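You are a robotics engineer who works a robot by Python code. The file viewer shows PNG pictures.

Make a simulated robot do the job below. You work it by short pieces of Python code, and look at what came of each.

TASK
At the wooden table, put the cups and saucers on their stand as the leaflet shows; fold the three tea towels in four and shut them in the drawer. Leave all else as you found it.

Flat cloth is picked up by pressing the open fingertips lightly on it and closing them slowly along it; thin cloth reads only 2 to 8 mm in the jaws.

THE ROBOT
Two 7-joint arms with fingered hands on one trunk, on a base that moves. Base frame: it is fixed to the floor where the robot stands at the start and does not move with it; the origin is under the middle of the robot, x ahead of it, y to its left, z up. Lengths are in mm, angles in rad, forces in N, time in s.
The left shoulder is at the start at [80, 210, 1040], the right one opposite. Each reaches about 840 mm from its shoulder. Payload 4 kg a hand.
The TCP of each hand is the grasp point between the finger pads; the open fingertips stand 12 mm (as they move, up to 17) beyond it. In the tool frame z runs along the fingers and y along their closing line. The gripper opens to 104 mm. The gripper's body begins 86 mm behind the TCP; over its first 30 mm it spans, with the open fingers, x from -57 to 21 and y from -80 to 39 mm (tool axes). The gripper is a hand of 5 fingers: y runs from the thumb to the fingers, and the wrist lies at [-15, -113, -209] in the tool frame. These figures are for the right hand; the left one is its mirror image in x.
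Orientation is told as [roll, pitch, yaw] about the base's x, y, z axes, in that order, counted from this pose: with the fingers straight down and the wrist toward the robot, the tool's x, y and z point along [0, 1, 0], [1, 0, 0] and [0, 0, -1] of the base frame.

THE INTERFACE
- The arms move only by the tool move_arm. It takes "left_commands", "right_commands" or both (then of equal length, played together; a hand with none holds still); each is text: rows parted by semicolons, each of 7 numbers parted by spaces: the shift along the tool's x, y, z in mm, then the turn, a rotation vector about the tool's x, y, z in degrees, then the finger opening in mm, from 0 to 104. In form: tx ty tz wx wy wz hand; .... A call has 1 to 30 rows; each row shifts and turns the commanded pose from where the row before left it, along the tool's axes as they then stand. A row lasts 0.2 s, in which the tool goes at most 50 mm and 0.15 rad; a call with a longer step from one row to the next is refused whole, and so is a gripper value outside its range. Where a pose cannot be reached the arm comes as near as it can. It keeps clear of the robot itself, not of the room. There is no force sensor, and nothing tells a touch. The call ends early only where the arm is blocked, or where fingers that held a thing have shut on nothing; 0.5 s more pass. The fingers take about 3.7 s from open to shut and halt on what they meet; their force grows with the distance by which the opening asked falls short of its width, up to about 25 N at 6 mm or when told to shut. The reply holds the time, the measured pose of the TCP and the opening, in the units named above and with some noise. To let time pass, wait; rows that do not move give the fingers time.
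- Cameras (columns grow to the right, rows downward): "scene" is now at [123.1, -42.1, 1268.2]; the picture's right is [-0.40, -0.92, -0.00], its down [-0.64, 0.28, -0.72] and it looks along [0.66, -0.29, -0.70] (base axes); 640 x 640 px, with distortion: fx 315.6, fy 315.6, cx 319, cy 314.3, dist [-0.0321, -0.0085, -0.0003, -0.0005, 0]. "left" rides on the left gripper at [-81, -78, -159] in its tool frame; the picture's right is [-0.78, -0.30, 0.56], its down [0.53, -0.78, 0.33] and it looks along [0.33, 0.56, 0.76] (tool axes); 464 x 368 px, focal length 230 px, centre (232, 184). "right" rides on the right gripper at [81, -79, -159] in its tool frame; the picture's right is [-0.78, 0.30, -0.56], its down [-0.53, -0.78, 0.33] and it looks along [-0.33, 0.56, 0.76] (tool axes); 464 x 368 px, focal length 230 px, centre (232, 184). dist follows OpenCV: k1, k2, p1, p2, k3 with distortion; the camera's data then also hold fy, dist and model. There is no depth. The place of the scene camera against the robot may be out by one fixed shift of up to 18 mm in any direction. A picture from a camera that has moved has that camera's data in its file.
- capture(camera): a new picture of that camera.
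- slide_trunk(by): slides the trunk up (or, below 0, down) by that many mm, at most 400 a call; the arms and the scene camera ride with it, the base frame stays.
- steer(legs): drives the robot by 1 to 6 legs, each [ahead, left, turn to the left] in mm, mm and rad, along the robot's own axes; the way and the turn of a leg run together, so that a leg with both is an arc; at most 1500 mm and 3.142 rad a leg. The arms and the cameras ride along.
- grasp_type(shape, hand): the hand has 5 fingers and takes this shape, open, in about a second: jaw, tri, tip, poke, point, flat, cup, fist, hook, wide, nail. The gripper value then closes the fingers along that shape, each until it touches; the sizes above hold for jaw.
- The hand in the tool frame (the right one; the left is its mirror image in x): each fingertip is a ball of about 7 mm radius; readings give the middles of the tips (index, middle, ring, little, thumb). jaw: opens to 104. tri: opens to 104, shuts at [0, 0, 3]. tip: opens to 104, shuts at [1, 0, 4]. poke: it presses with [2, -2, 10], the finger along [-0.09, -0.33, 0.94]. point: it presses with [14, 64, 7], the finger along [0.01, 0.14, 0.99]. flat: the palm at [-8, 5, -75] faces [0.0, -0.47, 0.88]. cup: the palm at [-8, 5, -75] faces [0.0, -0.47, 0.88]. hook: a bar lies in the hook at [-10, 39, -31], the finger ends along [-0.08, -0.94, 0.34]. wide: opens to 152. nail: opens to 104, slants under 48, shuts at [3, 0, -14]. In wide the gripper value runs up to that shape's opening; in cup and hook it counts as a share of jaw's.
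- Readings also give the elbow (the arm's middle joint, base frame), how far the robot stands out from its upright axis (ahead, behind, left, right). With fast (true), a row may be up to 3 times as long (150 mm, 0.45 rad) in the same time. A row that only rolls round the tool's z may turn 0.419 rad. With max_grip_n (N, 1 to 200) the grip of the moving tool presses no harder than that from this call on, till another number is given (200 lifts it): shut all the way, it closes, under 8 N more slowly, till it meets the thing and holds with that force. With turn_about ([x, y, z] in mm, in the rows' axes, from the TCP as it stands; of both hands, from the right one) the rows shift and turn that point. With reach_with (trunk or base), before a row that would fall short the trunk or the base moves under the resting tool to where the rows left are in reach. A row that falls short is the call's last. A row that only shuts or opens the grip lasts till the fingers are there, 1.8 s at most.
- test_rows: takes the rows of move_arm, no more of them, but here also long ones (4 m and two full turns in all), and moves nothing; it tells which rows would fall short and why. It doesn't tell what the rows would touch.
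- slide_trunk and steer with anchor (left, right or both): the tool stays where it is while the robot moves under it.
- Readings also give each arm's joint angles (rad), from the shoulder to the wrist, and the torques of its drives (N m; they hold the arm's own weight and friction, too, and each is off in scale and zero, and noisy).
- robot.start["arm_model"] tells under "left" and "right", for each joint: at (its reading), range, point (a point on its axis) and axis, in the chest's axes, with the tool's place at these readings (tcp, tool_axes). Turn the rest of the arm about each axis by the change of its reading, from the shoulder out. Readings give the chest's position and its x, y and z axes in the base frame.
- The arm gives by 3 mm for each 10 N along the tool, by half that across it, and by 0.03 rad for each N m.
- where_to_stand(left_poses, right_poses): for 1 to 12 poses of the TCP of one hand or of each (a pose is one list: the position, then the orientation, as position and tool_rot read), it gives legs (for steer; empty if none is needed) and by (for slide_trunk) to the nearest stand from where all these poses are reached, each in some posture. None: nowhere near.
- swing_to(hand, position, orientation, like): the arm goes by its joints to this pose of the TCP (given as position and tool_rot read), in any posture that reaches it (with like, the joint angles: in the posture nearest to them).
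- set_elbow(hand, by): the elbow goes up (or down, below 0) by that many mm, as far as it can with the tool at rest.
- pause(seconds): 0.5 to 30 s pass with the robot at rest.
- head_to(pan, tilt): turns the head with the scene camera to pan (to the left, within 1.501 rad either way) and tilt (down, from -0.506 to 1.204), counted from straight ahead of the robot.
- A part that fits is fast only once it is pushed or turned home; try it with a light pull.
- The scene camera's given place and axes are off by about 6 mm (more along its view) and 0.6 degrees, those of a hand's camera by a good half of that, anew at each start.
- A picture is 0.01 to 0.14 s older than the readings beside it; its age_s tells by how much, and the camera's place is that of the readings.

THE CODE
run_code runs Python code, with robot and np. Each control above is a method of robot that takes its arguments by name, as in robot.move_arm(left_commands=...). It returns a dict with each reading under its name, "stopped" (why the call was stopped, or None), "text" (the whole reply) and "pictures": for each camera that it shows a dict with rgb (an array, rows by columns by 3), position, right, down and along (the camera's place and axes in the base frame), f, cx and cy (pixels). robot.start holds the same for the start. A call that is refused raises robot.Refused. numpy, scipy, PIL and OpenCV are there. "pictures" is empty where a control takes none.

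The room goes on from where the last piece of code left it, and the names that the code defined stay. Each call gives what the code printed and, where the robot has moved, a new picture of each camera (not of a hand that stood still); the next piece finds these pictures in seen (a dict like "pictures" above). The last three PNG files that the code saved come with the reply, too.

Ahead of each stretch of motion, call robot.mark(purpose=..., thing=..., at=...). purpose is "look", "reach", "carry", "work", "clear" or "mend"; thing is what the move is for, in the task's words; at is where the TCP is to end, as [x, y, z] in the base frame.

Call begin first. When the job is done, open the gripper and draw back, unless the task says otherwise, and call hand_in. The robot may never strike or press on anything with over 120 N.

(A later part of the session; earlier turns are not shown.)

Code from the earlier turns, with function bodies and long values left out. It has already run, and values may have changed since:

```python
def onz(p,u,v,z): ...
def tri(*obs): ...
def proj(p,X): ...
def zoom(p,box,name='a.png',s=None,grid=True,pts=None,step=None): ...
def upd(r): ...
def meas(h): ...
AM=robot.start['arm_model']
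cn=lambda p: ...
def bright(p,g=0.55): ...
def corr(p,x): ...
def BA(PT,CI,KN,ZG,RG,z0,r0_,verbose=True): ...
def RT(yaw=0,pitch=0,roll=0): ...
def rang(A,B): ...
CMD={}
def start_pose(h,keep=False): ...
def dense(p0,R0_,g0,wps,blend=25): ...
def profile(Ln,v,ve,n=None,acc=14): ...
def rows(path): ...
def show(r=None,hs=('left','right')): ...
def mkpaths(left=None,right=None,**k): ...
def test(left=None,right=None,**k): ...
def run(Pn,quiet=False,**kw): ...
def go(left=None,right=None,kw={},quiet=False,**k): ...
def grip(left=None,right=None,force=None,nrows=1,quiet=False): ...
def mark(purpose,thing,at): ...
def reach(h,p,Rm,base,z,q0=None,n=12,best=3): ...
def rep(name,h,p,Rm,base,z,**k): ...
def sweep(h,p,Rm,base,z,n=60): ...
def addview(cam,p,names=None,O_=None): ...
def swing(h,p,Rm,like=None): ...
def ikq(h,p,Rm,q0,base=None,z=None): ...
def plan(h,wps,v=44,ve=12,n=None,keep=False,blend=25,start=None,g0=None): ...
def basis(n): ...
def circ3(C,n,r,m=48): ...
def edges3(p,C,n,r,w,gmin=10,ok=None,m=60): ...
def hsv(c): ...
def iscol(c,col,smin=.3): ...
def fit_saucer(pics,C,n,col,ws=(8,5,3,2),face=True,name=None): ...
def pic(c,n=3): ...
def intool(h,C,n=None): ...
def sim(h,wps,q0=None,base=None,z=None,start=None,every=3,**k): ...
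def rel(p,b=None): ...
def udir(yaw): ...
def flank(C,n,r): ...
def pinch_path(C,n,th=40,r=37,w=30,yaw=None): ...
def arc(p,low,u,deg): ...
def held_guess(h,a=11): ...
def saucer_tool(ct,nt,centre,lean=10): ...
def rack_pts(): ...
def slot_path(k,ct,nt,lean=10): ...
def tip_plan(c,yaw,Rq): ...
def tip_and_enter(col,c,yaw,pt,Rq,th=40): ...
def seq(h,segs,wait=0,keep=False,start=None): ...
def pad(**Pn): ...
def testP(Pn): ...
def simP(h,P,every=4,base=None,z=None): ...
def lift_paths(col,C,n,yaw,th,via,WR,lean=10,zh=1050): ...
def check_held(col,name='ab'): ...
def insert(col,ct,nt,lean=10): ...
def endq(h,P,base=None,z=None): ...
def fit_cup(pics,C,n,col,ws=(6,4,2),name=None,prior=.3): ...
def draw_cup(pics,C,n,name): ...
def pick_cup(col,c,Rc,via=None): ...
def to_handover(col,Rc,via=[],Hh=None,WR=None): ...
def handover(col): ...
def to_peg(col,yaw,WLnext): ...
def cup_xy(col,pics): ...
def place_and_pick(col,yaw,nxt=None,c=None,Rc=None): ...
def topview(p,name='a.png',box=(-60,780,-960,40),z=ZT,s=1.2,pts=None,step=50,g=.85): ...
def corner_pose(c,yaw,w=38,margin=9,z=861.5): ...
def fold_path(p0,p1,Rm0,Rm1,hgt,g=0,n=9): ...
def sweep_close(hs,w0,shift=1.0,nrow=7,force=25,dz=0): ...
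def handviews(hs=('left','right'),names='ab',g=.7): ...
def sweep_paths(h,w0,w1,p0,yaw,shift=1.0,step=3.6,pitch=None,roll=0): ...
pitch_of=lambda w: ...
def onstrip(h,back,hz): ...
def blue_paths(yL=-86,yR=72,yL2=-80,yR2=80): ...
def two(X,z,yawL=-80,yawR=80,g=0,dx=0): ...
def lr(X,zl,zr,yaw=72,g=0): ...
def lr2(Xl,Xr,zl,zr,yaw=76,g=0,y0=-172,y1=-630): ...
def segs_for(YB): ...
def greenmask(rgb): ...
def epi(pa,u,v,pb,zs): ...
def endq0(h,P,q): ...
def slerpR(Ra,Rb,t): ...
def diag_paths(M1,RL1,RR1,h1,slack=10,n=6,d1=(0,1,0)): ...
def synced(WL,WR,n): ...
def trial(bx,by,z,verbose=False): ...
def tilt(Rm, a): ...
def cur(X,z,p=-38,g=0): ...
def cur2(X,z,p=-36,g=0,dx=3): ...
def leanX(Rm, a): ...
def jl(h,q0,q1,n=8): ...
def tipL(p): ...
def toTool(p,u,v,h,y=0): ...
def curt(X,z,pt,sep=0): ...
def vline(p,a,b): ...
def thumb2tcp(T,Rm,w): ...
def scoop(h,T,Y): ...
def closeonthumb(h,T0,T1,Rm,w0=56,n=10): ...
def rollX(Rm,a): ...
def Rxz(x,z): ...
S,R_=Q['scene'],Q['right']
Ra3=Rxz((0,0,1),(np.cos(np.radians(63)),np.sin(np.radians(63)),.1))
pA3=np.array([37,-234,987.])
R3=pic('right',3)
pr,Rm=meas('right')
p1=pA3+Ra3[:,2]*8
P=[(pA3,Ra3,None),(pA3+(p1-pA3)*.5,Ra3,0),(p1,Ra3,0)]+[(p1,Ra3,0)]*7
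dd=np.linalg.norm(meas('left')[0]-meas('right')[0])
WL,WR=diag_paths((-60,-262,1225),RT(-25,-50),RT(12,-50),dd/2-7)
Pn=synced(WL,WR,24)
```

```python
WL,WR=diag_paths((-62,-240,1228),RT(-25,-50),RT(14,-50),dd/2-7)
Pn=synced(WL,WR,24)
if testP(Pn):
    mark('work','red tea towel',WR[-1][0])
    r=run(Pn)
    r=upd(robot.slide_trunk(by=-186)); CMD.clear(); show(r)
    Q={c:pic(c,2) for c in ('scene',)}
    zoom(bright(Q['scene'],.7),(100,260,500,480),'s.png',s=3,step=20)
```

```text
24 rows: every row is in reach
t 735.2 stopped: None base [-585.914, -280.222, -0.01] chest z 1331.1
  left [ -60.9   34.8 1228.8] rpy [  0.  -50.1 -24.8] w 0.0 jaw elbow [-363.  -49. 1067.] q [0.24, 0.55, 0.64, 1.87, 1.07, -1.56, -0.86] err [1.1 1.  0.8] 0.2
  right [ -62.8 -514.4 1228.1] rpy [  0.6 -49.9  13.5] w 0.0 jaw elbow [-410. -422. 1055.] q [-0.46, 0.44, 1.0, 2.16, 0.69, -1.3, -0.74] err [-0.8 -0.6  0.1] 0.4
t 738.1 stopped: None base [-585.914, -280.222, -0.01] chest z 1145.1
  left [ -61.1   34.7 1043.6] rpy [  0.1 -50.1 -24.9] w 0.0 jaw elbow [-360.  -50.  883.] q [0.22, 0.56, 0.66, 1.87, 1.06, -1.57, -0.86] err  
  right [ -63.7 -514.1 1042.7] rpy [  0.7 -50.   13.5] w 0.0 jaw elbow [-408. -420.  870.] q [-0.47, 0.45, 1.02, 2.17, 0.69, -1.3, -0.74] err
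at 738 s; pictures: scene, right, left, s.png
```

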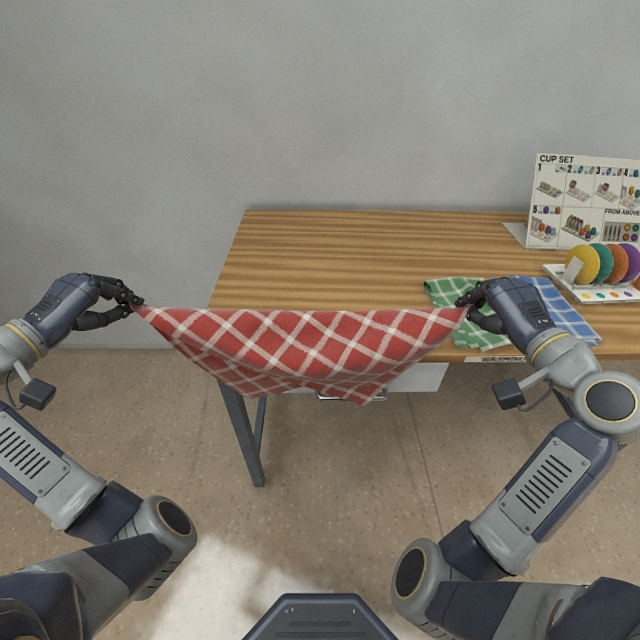

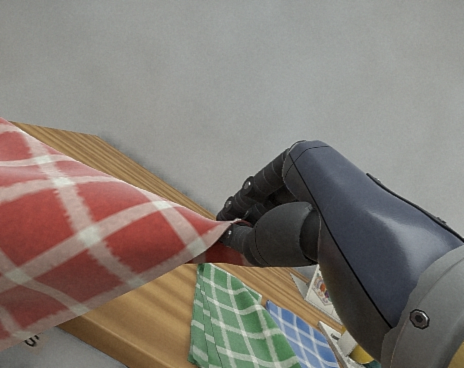

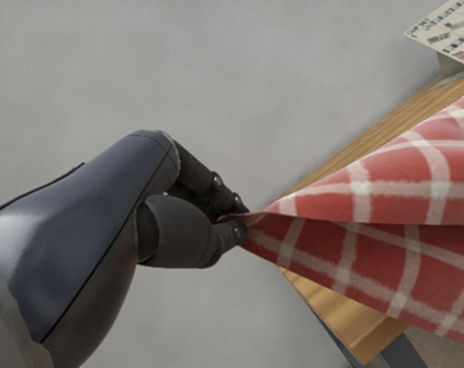

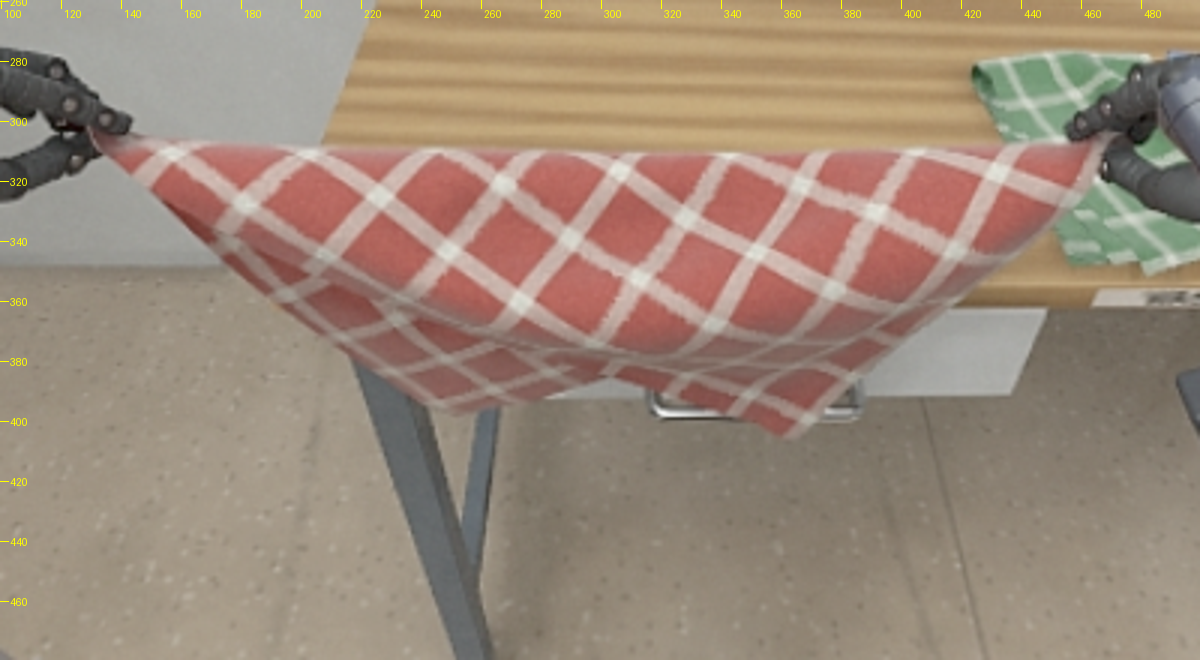

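```python
RL=RT(-22,-46); RR=RT(14,-44)
WL=[((30,35,995),RL,0),((120,35,940),RL,0),((197,35,912),RL,0)]
WR=[((30,-514,995),RR,0),((120,-514,938),RR,0),((197,-514,905),RR,0)]
Pn=synced(WL,WR,16)
print(endq('left',Pn['left']),endq('right',Pn['right']))
if testP(Pn):
    mark('work','red tea towel',WR[-1][0])
    r=run(Pn)
    Q={c:pic(c,3) for c in ('scene','left','right')}
    zoom(bright(Q['scene'],.7),(170,260,460,410),'s.png',s=4,step=20)
    topview(Q['scene'],'t.png',box=(-80,280,-620,60),z=855,s=1.6)
```

```text
([0.23, 1.01, 0.57, 0.6, 0.97, -0.92, -1.53], np.float64(0.46), np.float64(0.2), np.float64(0.12), 883) ([-0.16, 0.92, 0.84, 0.87, 0.67, -0.72, -1.35], np.float64(0.44), np.float64(0.2), np.float64(0.12), 873)
16 rows: every row is in reach
t 743.4 stopped: None base [-585.914, -280.222, -0.01] chest z 1145.1
  left [198.4  33.6 911.8] rpy [ -0.  -46.4 -22. ] w 0.0 jaw elbow [-267.  -27.  968.] q [0.23, 1.0, 0.56, 0.62, 0.99, -0.92, -1.52] err [ 1.4 -1.4 -0.2] 0.4
  right [ 198.6 -515.6  904.6] rpy [ -0.1 -43.9  14.1] w 0.0 jaw elbow [-284. -440.  951.] q [-0.16, 0.92, 0.83, 0.9, 0.67, -0.73, -1.34] err [ 1.6 -1.6 -0.4] 0.1
at 744 s; pictures: scene, right, left, s.png, t.png
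```

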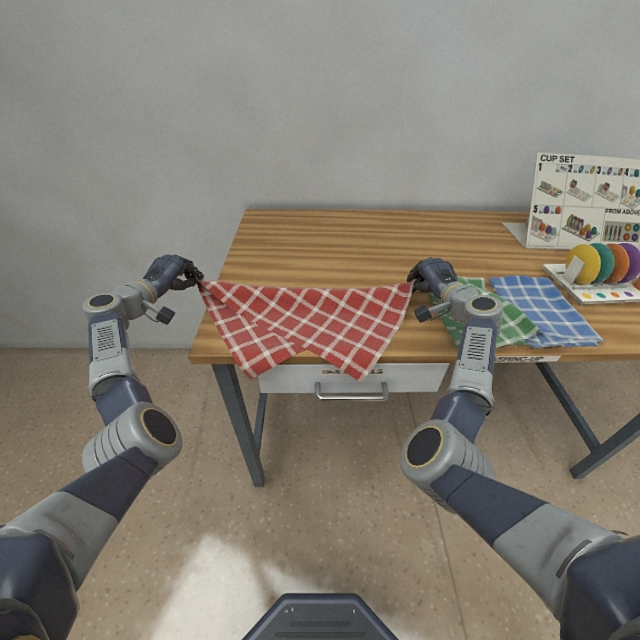

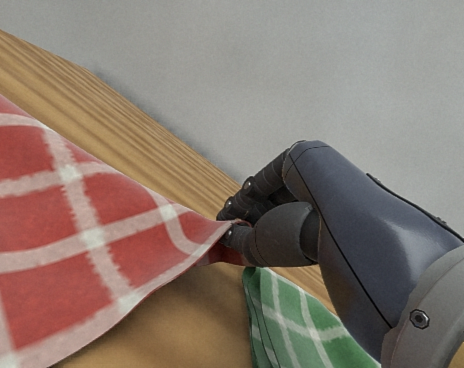

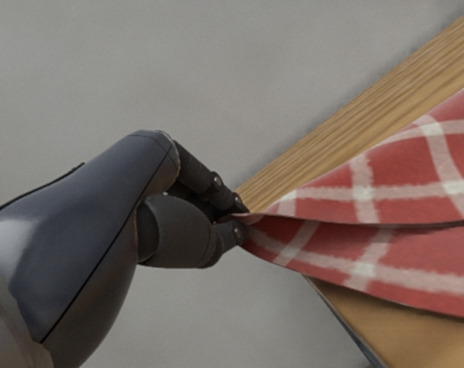

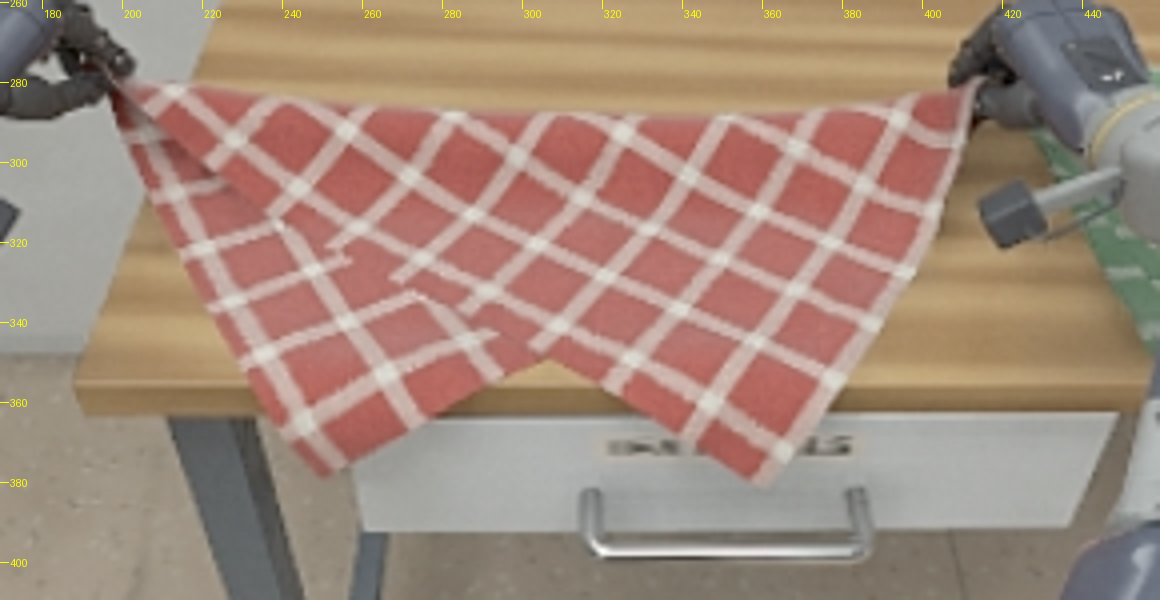

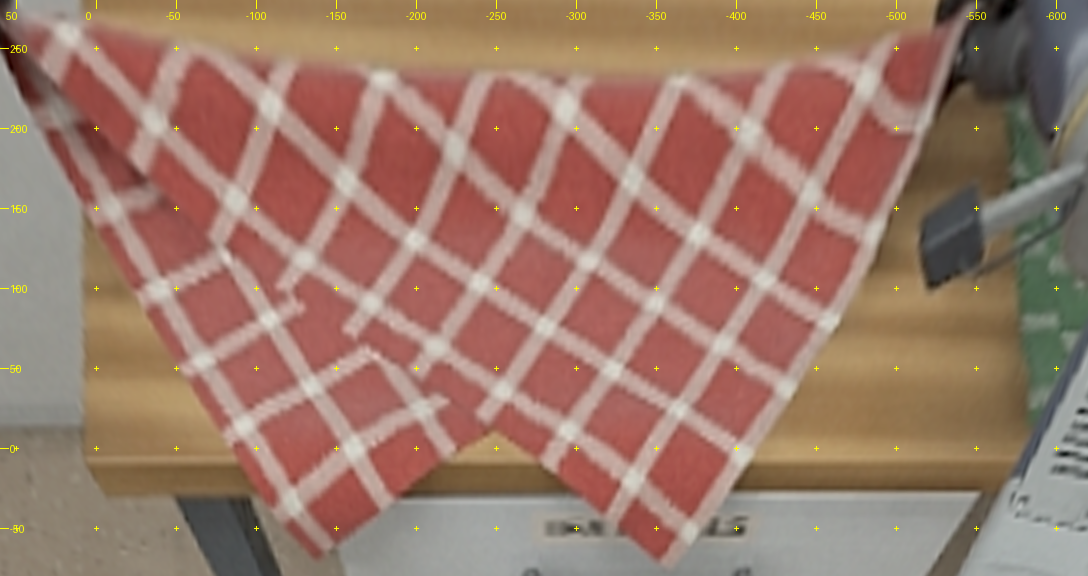

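```python
RL=RT(-10,-52); RR=RT(12,-48)
Pn=mkpaths(left=[((230,35,912),RL,0)],right=[((230,-514,903),RR,0)],v=18,ve=8)
print(endq('left',Pn['left']),endq('right',Pn['right']))
if testP(Pn):
    r=run(Pn)
    Q={c:pic(c,3) for c in ('scene',)}; S=Q['scene']
    zoom(bright(S,.7),(300,320,420,400),'s.png',s=8,step=10)
```

```text
([0.13, 0.99, 0.67, 0.56, 1.14, -0.64, -1.73], np.float64(0.53), np.float64(0.2), np.float64(0.05), 967) ([-0.1, 1.0, 0.85, 0.65, 0.87, -0.59, -1.61], np.float64(0.61), np.float64(0.1), np.float64(0.07), 957)
6 rows: every row is in reach
t 745.2 stopped: None base [-585.914, -280.222, -0.01] chest z 1145.1
  left [230.   34.8 911.9] rpy [  0.6 -51.9 -10.8] w 0.0 jaw elbow [-265.  -54.  965.] q [0.12, 0.98, 0.66, 0.59, 1.13, -0.65, -1.71] err [ 0.  -0.2 -0.1] 0.5
  right [ 230.2 -514.   902.3] rpy [ -0.3 -48.1  12.1] w 0.0 jaw elbow [-270. -450.  967.] q [-0.11, 0.98, 0.84, 0.69, 0.87, -0.6, -1.59] err [ 0.2 -0.  -0.7] 0.3
at 745 s; pictures: scene, right, left, s.png
```

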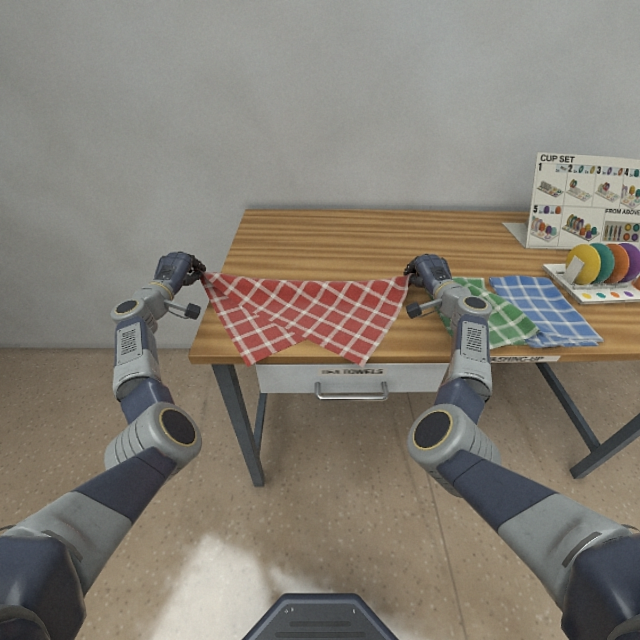

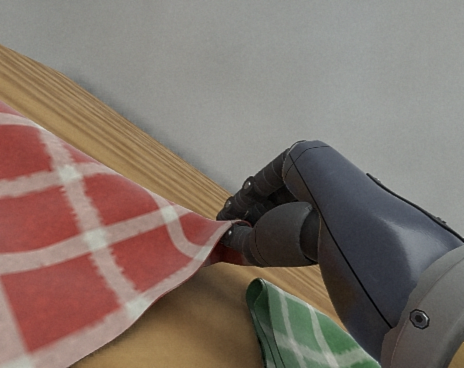

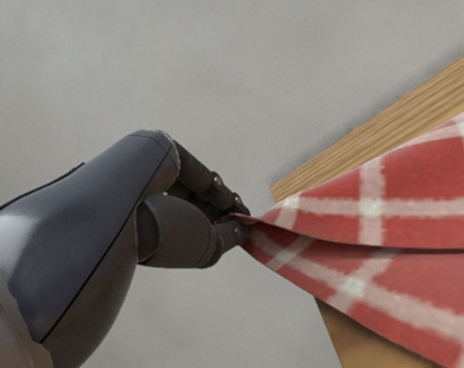

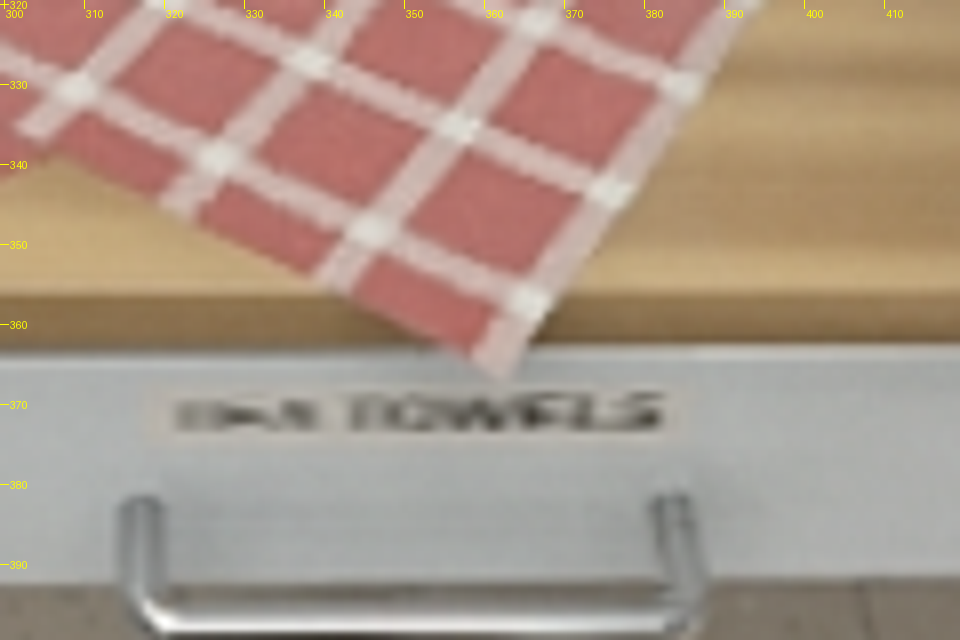

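```python
tipB=onz(S,362,367,847); print(tipB.round(),onz(S,346,348.3,854).round())
Re=RT(-14,-62); pB=np.array([-16,tipB[1]+5,852.])
p0,R0_=CMD['right']
P=seq('right',[(3,56),([(p0-R0_[:,2]*35+[0,-18,14],R0_,56),((60,-470,975),slerpR(R0_,Re,.5),56),((-62,pB[1]-10,920),Re,56),((-60,pB[1]+9,862),Re,56),(pB,Re,56)],dict(v=40,ve=9,blend=35))])
simP('right',P,every=3)
ok=testP({'right':P})
```

```text
[ -32. -367.  847.] [  14. -336.  854.]
   r 2 [ 230. -514.  902.] q [-0.1, 0.99, 0.84, 0.64, 0.89, -0.58, -1.62] el [-267. -453.  972.] m 0.61 
   r 5 [ 179. -525.  946.] q [-0.23, 0.85, 0.84, 1.09, 0.7, -0.7, -1.27] el [-301. -427.  939.] m 1.05 
   r 8 [  75. -476.  970.] q [-0.76, 0.54, 1.04, 1.65, 0.45, -0.5, -0.88] el [-413. -378.  884.] m 0.92 
   r 11 [ -15. -410.  941.] q [-1.65, 0.57, 1.71, 1.81, 0.04, -0.03, -0.62] el [-541. -327.  894.] m 0.21 
   r 14 [ -56. -358.  874.] q [-1.8, 0.83, 2.02, 1.59, -0.48, 0.49, -0.28] el [-577. -271.  950.] m 0.06 
   r 17 [ -16. -362.  852.] q [-1.62, 0.77, 1.9, 1.42, -0.48, 0.51, -0.28] el [-536. -276.  935.] m 0.25 
18 rows: every row is in reach
at 745 s; pictures: scene
```

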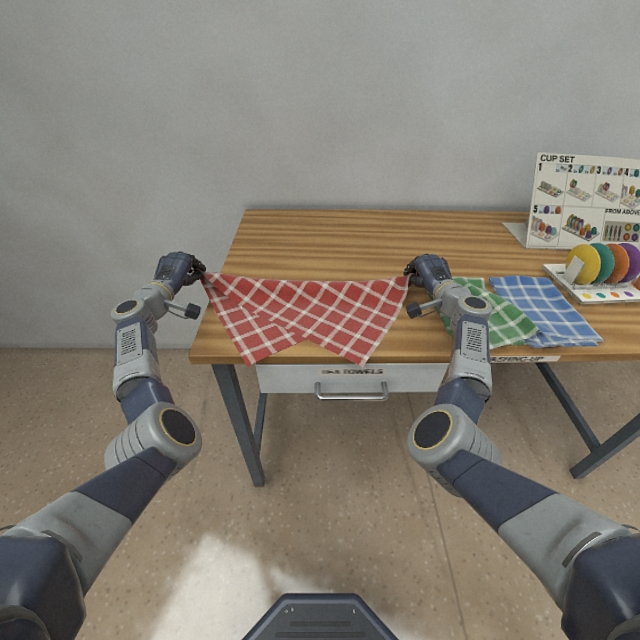

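```python
def simfrom(h,q,P,every=3,base=None,z=None):
    rg=np.array(AM[h]['range'])
    for i,(p,Rm,g) in enumerate(P[1:]):
        q,e1,e2,el=ikq(h,p,Rm,q,base,z)
        if i%every==every-1 or i==len(P)-2 or e1>2: print('  ',h[0],i,p.round(),'q',np.round(q,2).tolist(),'el',el.round(),'m %.2f'%min((q-rg[:,0]).min(),(rg[:,1]-q).min()),'ERR %.0f'%e1 if e1>2 else '')
    return q
for like in ([0.16,0.9,0.0,0.69,1.5,-0.6,-1.5],[0.3,0.9,-0.4,0.69,1.8,-0.6,-1.5]):
    q,e1,e2,el=ikq('right',p0,R0_,np.array(like)); print(q.round(2),el.round())
    simfrom('right',q,P)
```

```text
[ 0.2  0.9 -0.   0.7  1.4 -0.4 -1.4] [-290. -528.  945.]
   r 2 [ 230. -514.  902.] q [0.16, 0.9, -0.01, 0.64, 1.4, -0.38, -1.42] el [-290. -527.  945.] m 0.61 
   r 5 [ 179. -525.  946.] q [0.24, 0.72, -0.11, 1.09, 0.91, -0.44, -0.81] el [-332. -537.  908.] m 1.05 
   r 8 [  75. -476.  970.] q [-0.13, 0.35, 0.16, 1.65, 0.1, -0.41, -0.16] el [-425. -477.  858.] m 0.92 
   r 11 [ -15. -410.  941.] q [-0.87, 0.06, 0.5, 1.81, -1.3, -0.53, 1.17] el [-517. -484.  845.] m 0.75 
   r 14 [ -56. -358.  874.] q [-1.04, 0.0, 0.36, 1.59, -1.75, -0.92, 1.66] el [-525. -502.  846.] m 0.83 
   r 17 [ -16. -362.  852.] q [-0.96, 0.1, 0.41, 1.42, -1.88, -0.81, 1.79] el [-508. -474.  845.] m 0.90 
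[ 0.3  0.9 -0.4  0.7  1.7 -0.3 -1.4] [-293. -565.  951.]
   r 2 [ 230. -514.  902.] q [0.29, 0.92, -0.4, 0.64, 1.71, -0.27, -1.42] el [-294. -564.  951.] m 0.61 
   r 5 [ 179. -525.  946.] q [0.5, 0.79, -0.62, 1.09, 0.92, -0.28, -0.48] el [-339. -598.  924.] m 1.05 
   r 8 [  75. -476.  970.] q [0.12, 0.35, -0.16, 1.65, -0.02, -0.41, 0.06] el [-425. -504.  858.] m 0.92 
   r 11 [ -15. -410.  941.] q [-0.44, 0.05, 0.06, 1.81, -1.3, -0.55, 1.18] el [-514. -490.  845.] m 0.75 
   r 14 [ -56. -358.  874.] q [-0.6, 0.0, -0.08, 1.59, -1.75, -0.92, 1.66] el [-525. -502.  846.] m 0.97 
   r 17 [ -16. -362.  852.] q [-0.55, 0.1, -0.04, 1.42, -1.82, -0.85, 1.78] el [-501. -486.  845.] m 1.04
at 745 s; pictures: none, as the robot has not moved
```

```python
mark('reach','red tea towel',pB)
r=upd(robot.set_elbow(hand='right',by=-30)); CMD.pop('right',None); show(r,('right',))
p0,R0_=meas('right')
P=seq('right',[(3,56),([(p0-R0_[:,2]*35+[0,-18,14],R0_,56),((60,-470,975),slerpR(R0_,Re,.5),56),((-62,pB[1]-10,920),Re,56),((-60,pB[1]+9,862),Re,56),(pB,Re,56)],dict(v=40,ve=9,blend=35))])
e=endq('right',P); print(e)
if e[1]>0.3 and abs(e[0][1])<0.4 and testP({'right':P}):
    r=run({'right':P})
    Q={c:pic(c,3) for c in ('right',)}
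    zoom(bright(Q['right'],.6),(140,150,300,310),'r.png',s=5,step=20,pts=proj(Q['right'],meas('right')[0]).tolist())
```

```text
t 746.5 stopped: None base [-585.914, -280.222, -0.01] chest z 1144.5
  right [ 230.1 -514.4  901.7] rpy [ -0.3 -48.   12.1] w 0.0 jaw elbow [-286. -497.  942.] q [0.05, 0.9, 0.3, 0.69, 1.16, -0.47, -1.42] err  
([-1.56, 0.19, 1.14, 1.43, -2.07, -0.7, 1.86], np.float64(0.1), np.float64(0.1), np.float64(0.66), 845)
at 747 s; pictures: scene
```

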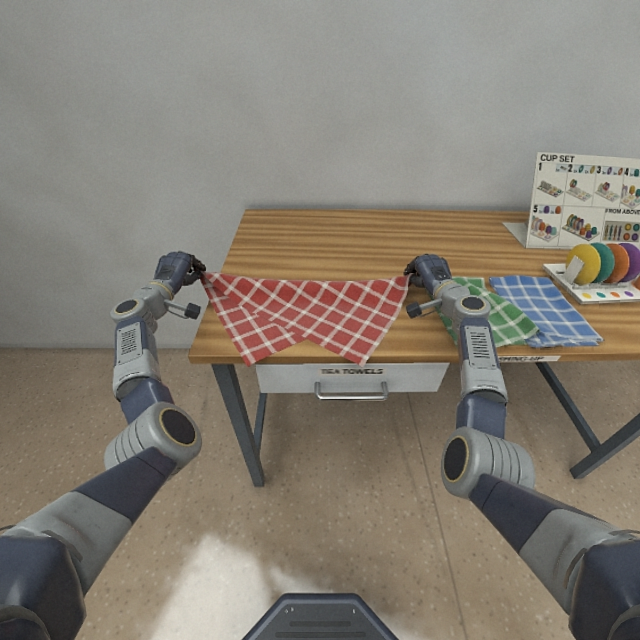

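```python
def pathB(yaw,pt,xa):
    Re=RT(yaw,pt)
    return seq('right',[(3,56),([(p0-R0_[:,2]*35+[0,-18,14],R0_,56),((60,-480,975),slerpR(R0_,Re,.3),56),((xa-4,pB[1]-25,920),slerpR(R0_,Re,.8),56),((xa,pB[1]+4,864),Re,56),(pB,Re,56)],dict(v=40,ve=9,blend=30))])
for a in [(-14,-62,-55),(-6,-62,-55),(-6,-55,-55),(0,-58,-55)]:
    P=pathB(*a); P2=P+plan('right',[((-5,-420,1050),RT(0,-52),0),((-50,-505,1215),RT(0,-45),0)],start=P[-1][:2])[1:]
    print(a,endq('right',P),endq('right',P2))
```

```text
(-14, -62, -55) ([-1.06, 0.11, 0.52, 1.43, -1.89, -0.8, 1.8], np.float64(0.61), np.float64(0.1), np.float64(0.67), 845) ([-0.32, 1.16, 0.45, 2.07, -0.17, -1.7, -0.41], np.float64(0.31), np.float64(0.1), np.float64(0.67), 845)
(-6, -62, -55) ([-0.82, 0.03, 0.33, 1.49, -1.92, -0.62, 1.88], np.float64(0.61), np.float64(0.2), np.float64(0.66), 845) ([-0.23, 1.12, 0.35, 2.07, -0.1, -1.71, -0.32], np.float64(0.29), np.float64(0.2), np.float64(0.66), 845)
(-6, -55, -55) ([-0.78, 0.04, 0.29, 1.58, -1.57, -0.58, 1.53], np.float64(0.61), np.float64(0.1), np.float64(0.5), 845) ([-0.2, 1.11, 0.33, 2.07, -0.08, -1.72, -0.29], np.float64(0.29), np.float64(0.1), np.float64(0.5), 845)
(0, -58, -55) ([-0.55, -0.0, 0.12, 1.58, -1.77, -0.42, 1.75], np.float64(0.61), np.float64(0.3), np.float64(0.61), 845) ([-0.09, 1.08, 0.21, 2.07, -0.0, -1.72, -0.19], np.float64(0.29), np.float64(0.3), np.float64(0.61), 845)
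at 747 s; pictures: none, as the robot has not moved
```

```python
Re=RT(-8,-62); P=pathB(-8,-62,-55)
if testP({'right':P}):
    r=run({'right':P})
    Q={c:pic(c,3) for c in ('right',)}
    zoom(bright(Q['right'],.6),(140,150,300,310),'r.png',s=5,step=20,pts=proj(Q['right'],meas('right')[0]).tolist())
```

```text
18 rows: every row is in reach
t 751.6 stopped: None base [-585.914, -280.222, -0.01] chest z 1144.5
  right [ -16.5 -361.6  852.4] rpy [  0.3 -61.8  -8.4] w 55.8 jaw elbow [-519. -491.  844.] q [-0.85, 0.04, 0.33, 1.5, -1.88, -0.68, 1.84] err [-0.5  0.5  0.4] 0.2
at 752 s; pictures: scene, right, r.png
```

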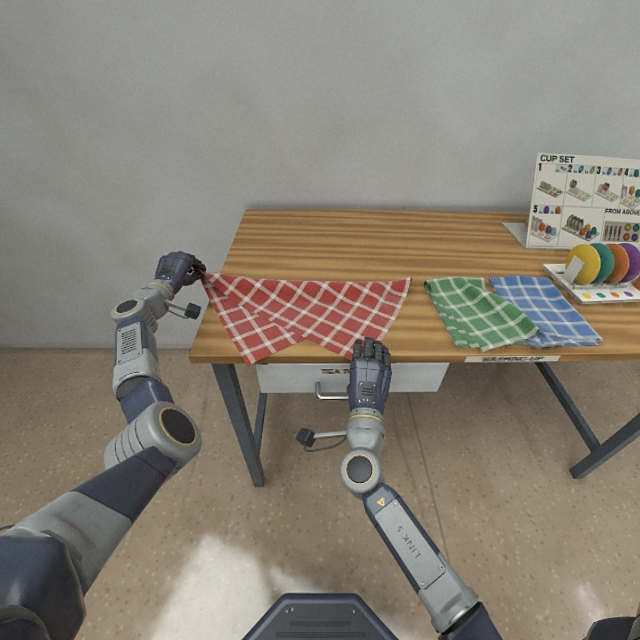

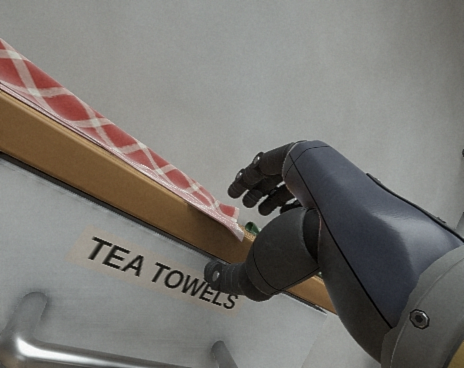

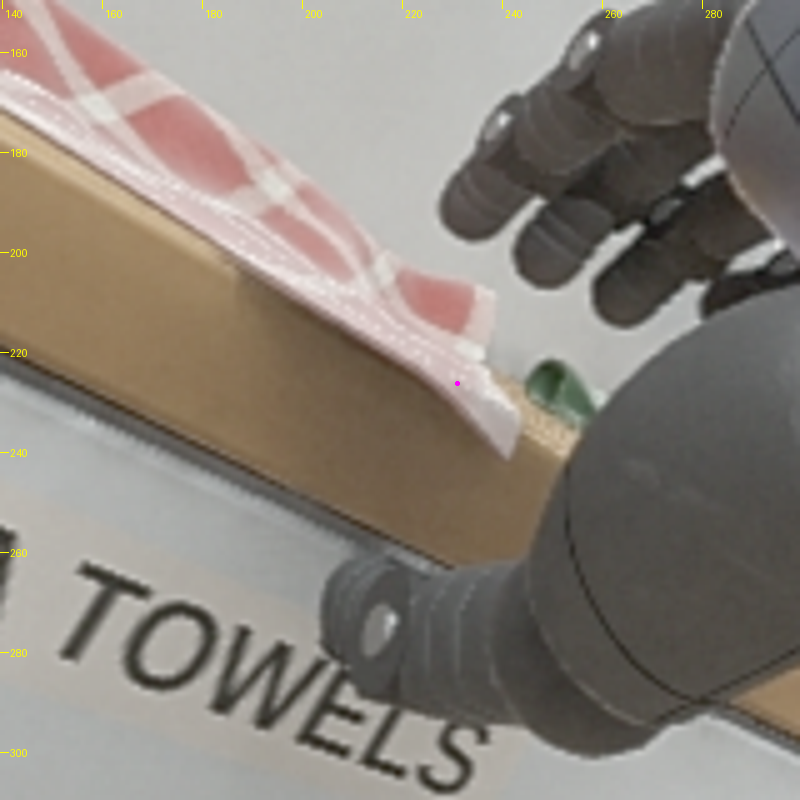

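```python
print(tri((S,362,367),(Q['right'],241,242)))
pB1=np.array([-8,pB[1]-1,870.])
P=[(pB,Re,None)]
for i in range(1,11):
    t=i/10; P.append((pB+(pB1-pB)*np.array([min(1,t*1.4),t,min(1,t*1.05)]),Re,56*(1-t)))
P+=[(pB1,Re,0)]*2
r=run({'right':P},max_grip_n=16,quiet=True); r=grip(right=0,force=16)
zoom(bright(pic('right',3),.6),(140,150,300,310),'r.png',s=5,step=20)
print(np.linalg.norm(meas('left')[0]-meas('right')[0]))
```

```text
(array([ -31.9, -367.1,  846.4]), [0.1, 0.1])
t 755.0 stopped: None base [-585.914, -280.222, -0.01] chest z 1144.4
  right [  -8.4 -361.7  870.7] rpy [  0.4 -61.8  -8.4] w 0.0 jaw elbow [-513. -484.  844.] q [-0.84, 0.06, 0.34, 1.53, -1.83, -0.64, 1.75] err [-0.4  1.4  0.7] 0.3
   tips [[9.0, 1.2, 3.9], [-10.9, 2.4, 4.8], [-27.9, -0.7, 1.7], [-42.8, 2.1, -11.6], [0.5, -6.4, 2.0]]
464.3494589207572
at 755 s; pictures: scene, right, r.png
```

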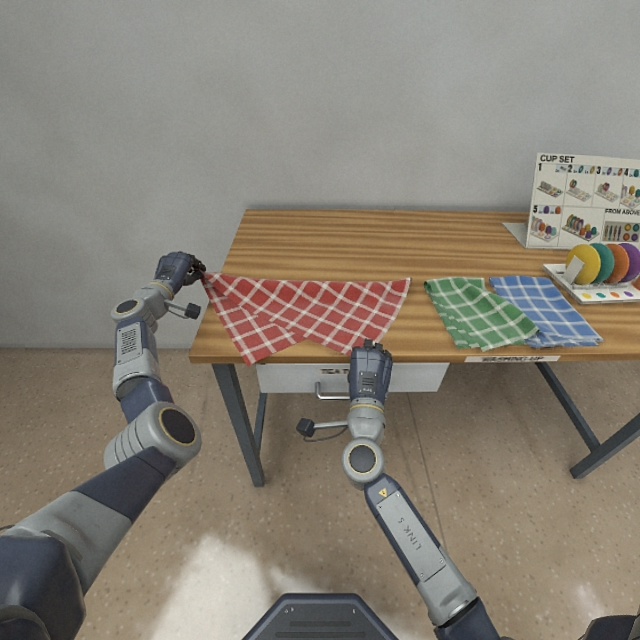

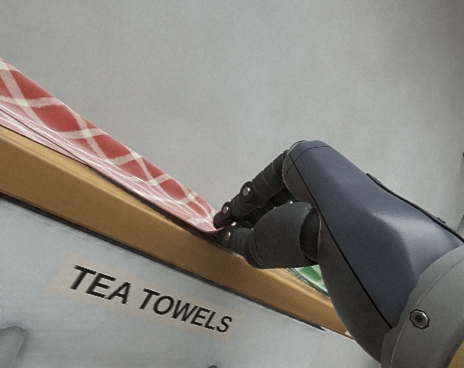

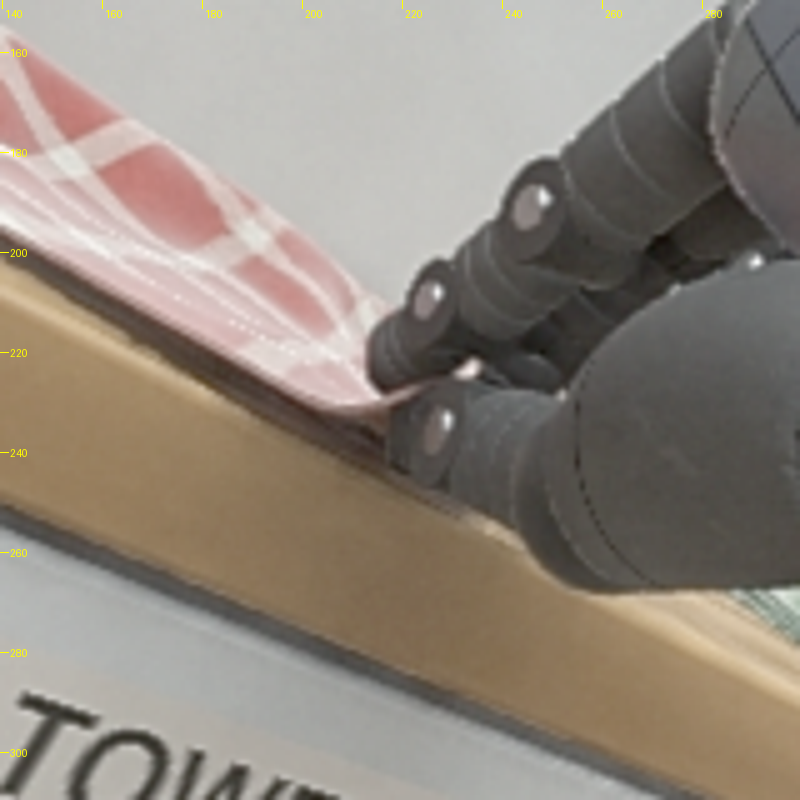

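```python
YL,YR=-38,-506
def curt(X,z,pt,sep=0):
    return ((X,YL+sep,z),tilt(RT(0,pt),-3),0),((X,YR-sep,z),tilt(RT(0,pt),8),0)
l1,r1=curt(-52,1215,-45)
WL=[((100,-8,1068),slerpR(CMD['left'][1],l1[1],.5),0),l1]; WR=[((-5,-448,1050),slerpR(CMD['right'][1],r1[1],.5),0),r1]
Pn=synced(WL,WR,14)
print([round(float(np.linalg.norm(a[0]-b[0]))) for a,b in zip(Pn['left'],Pn['right'])],endq('left',Pn['left']),endq('right',Pn['right']))
if testP(Pn):
    mark('work','red tea towel',l1[0])
    r=run(Pn)
    Q={c:pic(c,2) for c in ('scene',)}
    handviews()
```

```text
[464, 462, 460, 457, 454, 452, 452, 453, 454, 457, 459, 462, 465, 467, 468] ([-0.16, 1.14, 0.41, 2.07, -0.0, -1.76, -0.34], np.float64(0.24), np.float64(0.0), np.float64(0.19), 922) ([-0.12, 1.11, 0.38, 2.06, 0.12, -1.76, -0.24], np.float64(0.25), np.float64(0.2), np.float64(0.42), 845)
14 rows: every row is in reach
t 758.3 stopped: None base [-585.914, -280.222, -0.01] chest z 1144.2
  left [ -51.6  -38.4 1216.2] rpy [ -3.  -44.8   0.3] w 0.0 jaw elbow [-244. -130. 1010.] q [-0.19, 1.17, 0.43, 2.08, -0.04, -1.78, -0.37] err [ 0.4 -0.4  1.2] 0.4
  right [ -53.5 -506.1 1215.4] rpy [  7.4 -45.3   0.4] w 0.0 jaw elbow [-248. -449.  999.] q [-0.13, 1.13, 0.39, 2.08, 0.1, -1.78, -0.25] err [-1.5 -0.1  0.4] 0.5
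at 759 s; pictures: scene, right, left, a.png, b.png
```

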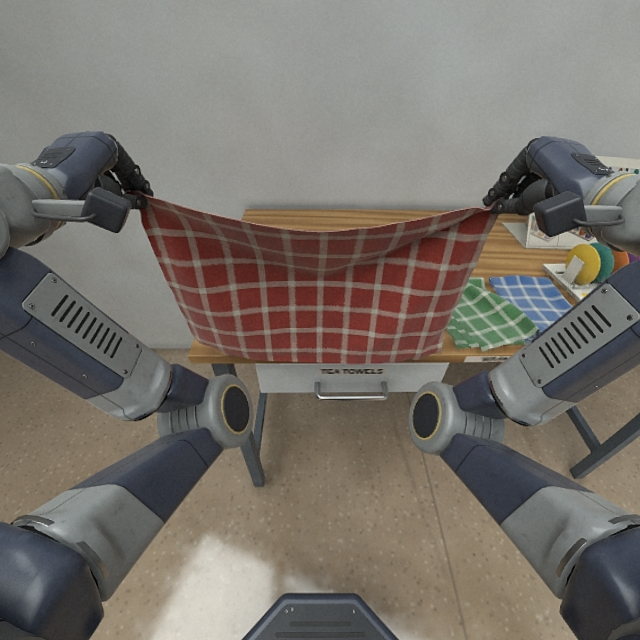

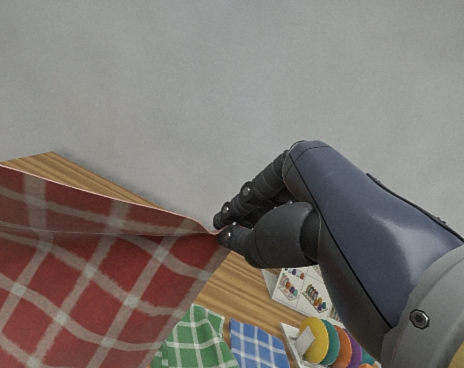

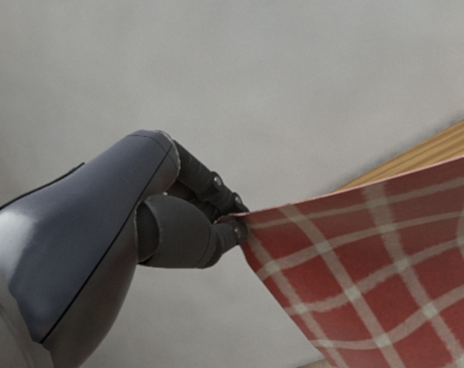

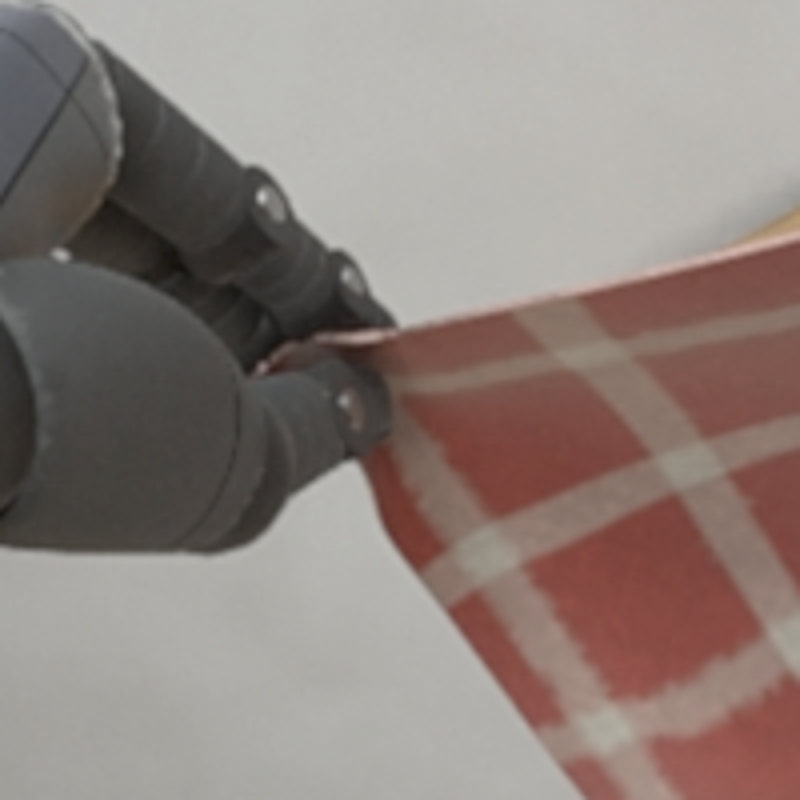

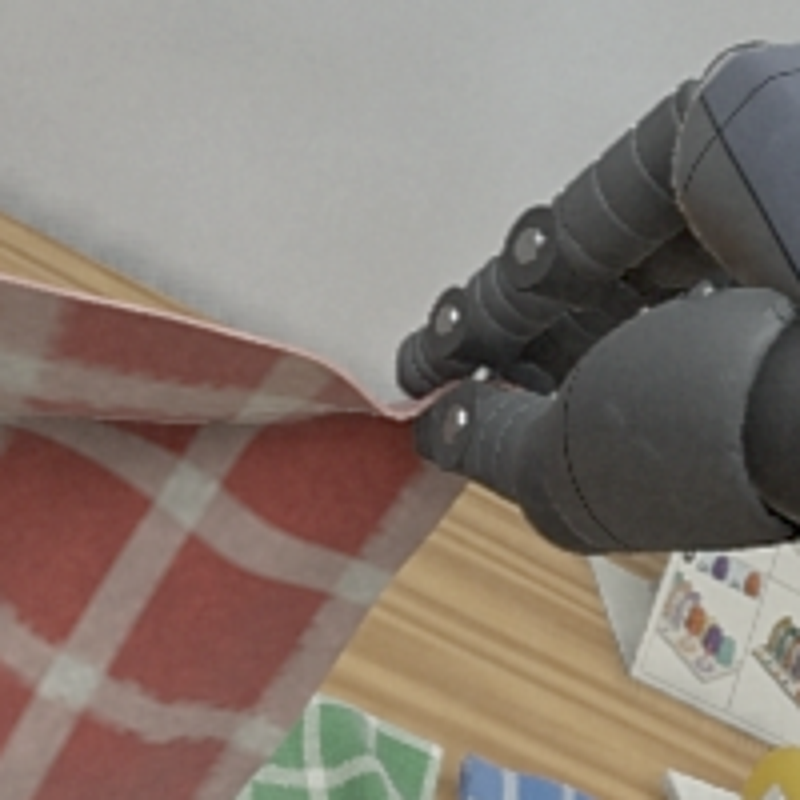

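```python
YL,YR=-33,-511
WL=[];WR=[]
for X,z,pt in [(-66,1120,-43),(20,1065,-41),(130,1035,-40),(236,1018,-40)]:
    a,b=curt(X,z,pt); WL.append(a); WR.append(b)
Pn=synced(WL,WR,22)
print(endq('left',Pn['left']),endq('right',Pn['right']))
if testP(Pn):
    mark('work','red tea towel',WL[-1][0])
    r=run(Pn)
    Q={c:pic(c,3) for c in ('scene',)}
    zoom(bright(Q['scene'],.7),(180,220,470,380),'s.png',s=4,step=20)
    topview(Q['scene'],'t.png',box=(-60,260,-620,40),z=854,s=1.6)
```

```text
([-0.1, 1.11, 0.56, 0.88, 0.11, -0.65, -0.58], np.float64(0.24), np.float64(0.2), np.float64(0.11), 905) ([-0.07, 1.11, 0.48, 0.83, 0.25, -0.66, -0.57], np.float64(0.25), np.float64(0.2), np.float64(0.12), 900)
22 rows: every row is in reach
t 765.4 stopped: None base [-585.914, -280.222, -0.01] chest z 1144.8
  left [ 236.5  -34.4 1018.9] rpy [ -3.3 -40.1  -0.2] w 0.0 jaw elbow [-248. -108.  995.] q [-0.1, 1.1, 0.55, 0.9, 0.13, -0.67, -0.57] err [ 0.5 -1.4  0.9] 0.5
  right [ 236.  -510.2 1017.6] rpy [  8.2 -40.   -0.1] w 0.0 jaw elbow [-251. -463.  992.] q [-0.08, 1.1, 0.47, 0.87, 0.25, -0.68, -0.55] err [-0.   0.8 -0.4] 0.1
at 766 s; pictures: scene, right, left, s.png, t.png
```

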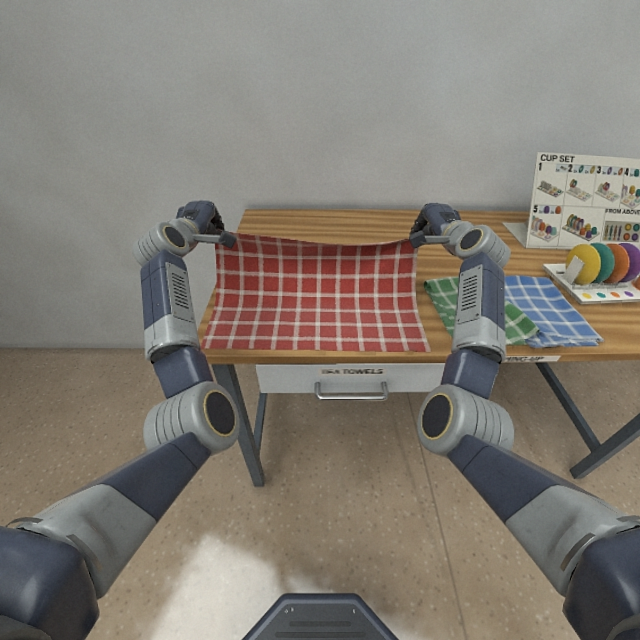

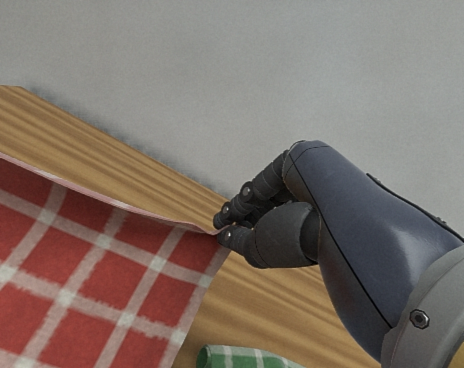

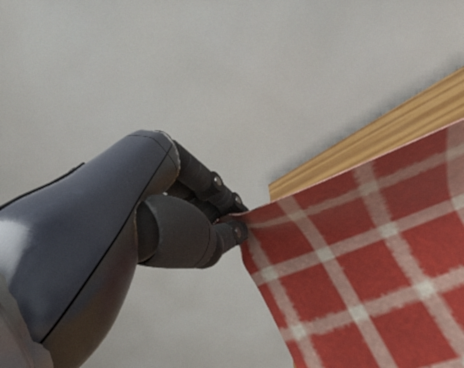

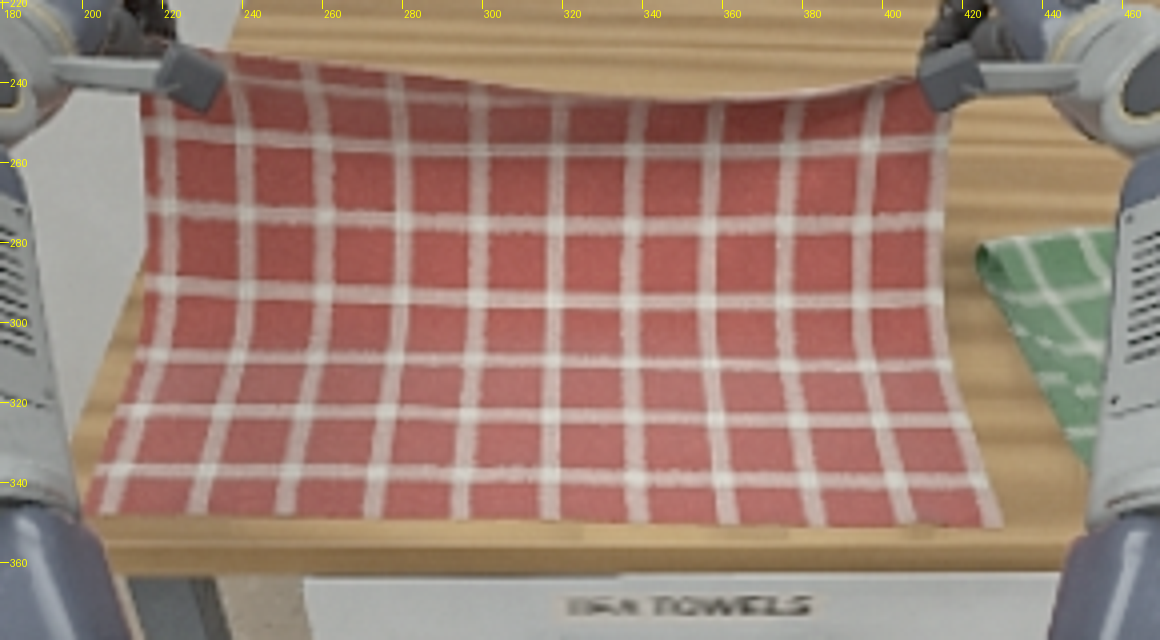

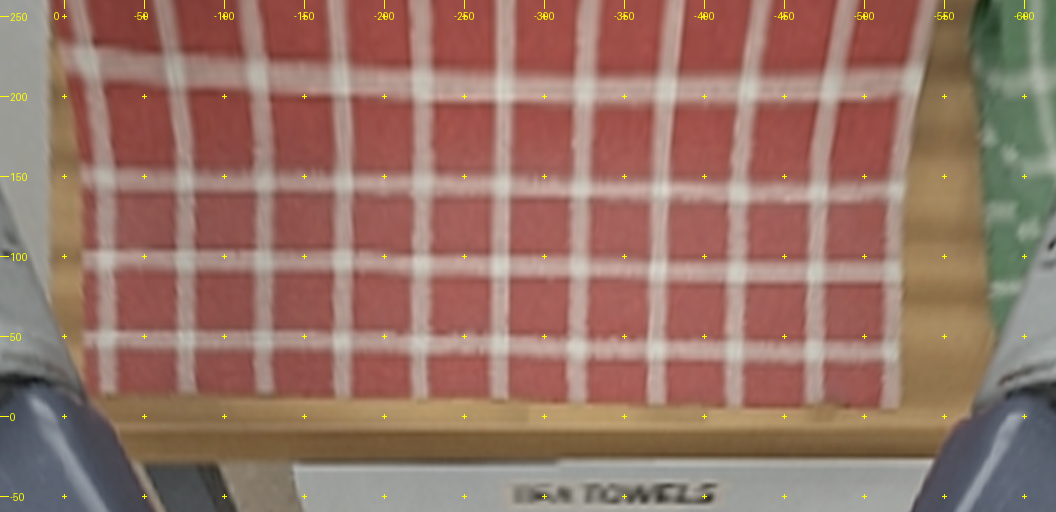

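```python
WL=[];WR=[]
for XL,XR,z in [(243,251,1018),(191,191,1012),(138,138,984),(81,81,926),(56,56,890),(40,40,872)]:
    WL.append(((XL,-31,z),curt(0,0,-40)[0][1],0)); WR.append(((XR,-506,z),curt(0,0,-40)[1][1],0))
Pn=mkpaths(left=WL,right=WR,v=22,ve=7,blend=14)
print(len(Pn['left']),endq('left',Pn['left']),endq('right',Pn['right']))
if testP(Pn):
    mark('work','red tea towel',WL[-1][0])
    r=run(Pn)
    Q={c:pic(c,3) for c in ('scene','left','right')}
    topview(Q['scene'],'t.png',box=(-60,260,-620,40),z=856,s=1.6)
    zoom(bright(Q['left'],.6),(170,150,400,330),'l.png',s=4,grid=False)
    zoom(bright(Q['right'],.6),(70,150,300,330),'r.png',s=4,grid=False)
```

```text
16 ([-0.33, 0.28, 0.65, 1.64, 0.48, -0.65, -0.6], np.float64(0.85), np.float64(0.1), np.float64(0.11), 852) ([-0.27, 0.28, 0.55, 1.61, 0.56, -0.66, -0.59], np.float64(0.74), np.float64(0.1), np.float64(0.13), 853)
15 rows: every row is in reach
t 769.1 stopped: None base [-585.914, -280.222, -0.01] chest z 1145.3
  left [ 39.7 -31.5 871.8] rpy [ -2.7 -40.1  -0.1] w 0.0 jaw elbow [-448. -102.  852.] q [-0.32, 0.27, 0.63, 1.65, 0.47, -0.64, -0.59] err [-0.3 -0.5 -0.2] 0.3
  right [  39.5 -506.   872.3] rpy [  8.2 -40.1  -0.1] w 0.0 jaw elbow [-450. -462.  852.] q [-0.27, 0.27, 0.55, 1.63, 0.57, -0.66, -0.58] err [-0.5 -0.   0.3] 0.2
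at 769 s; pictures: scene, right, left, t.png, l.png, r.png
```

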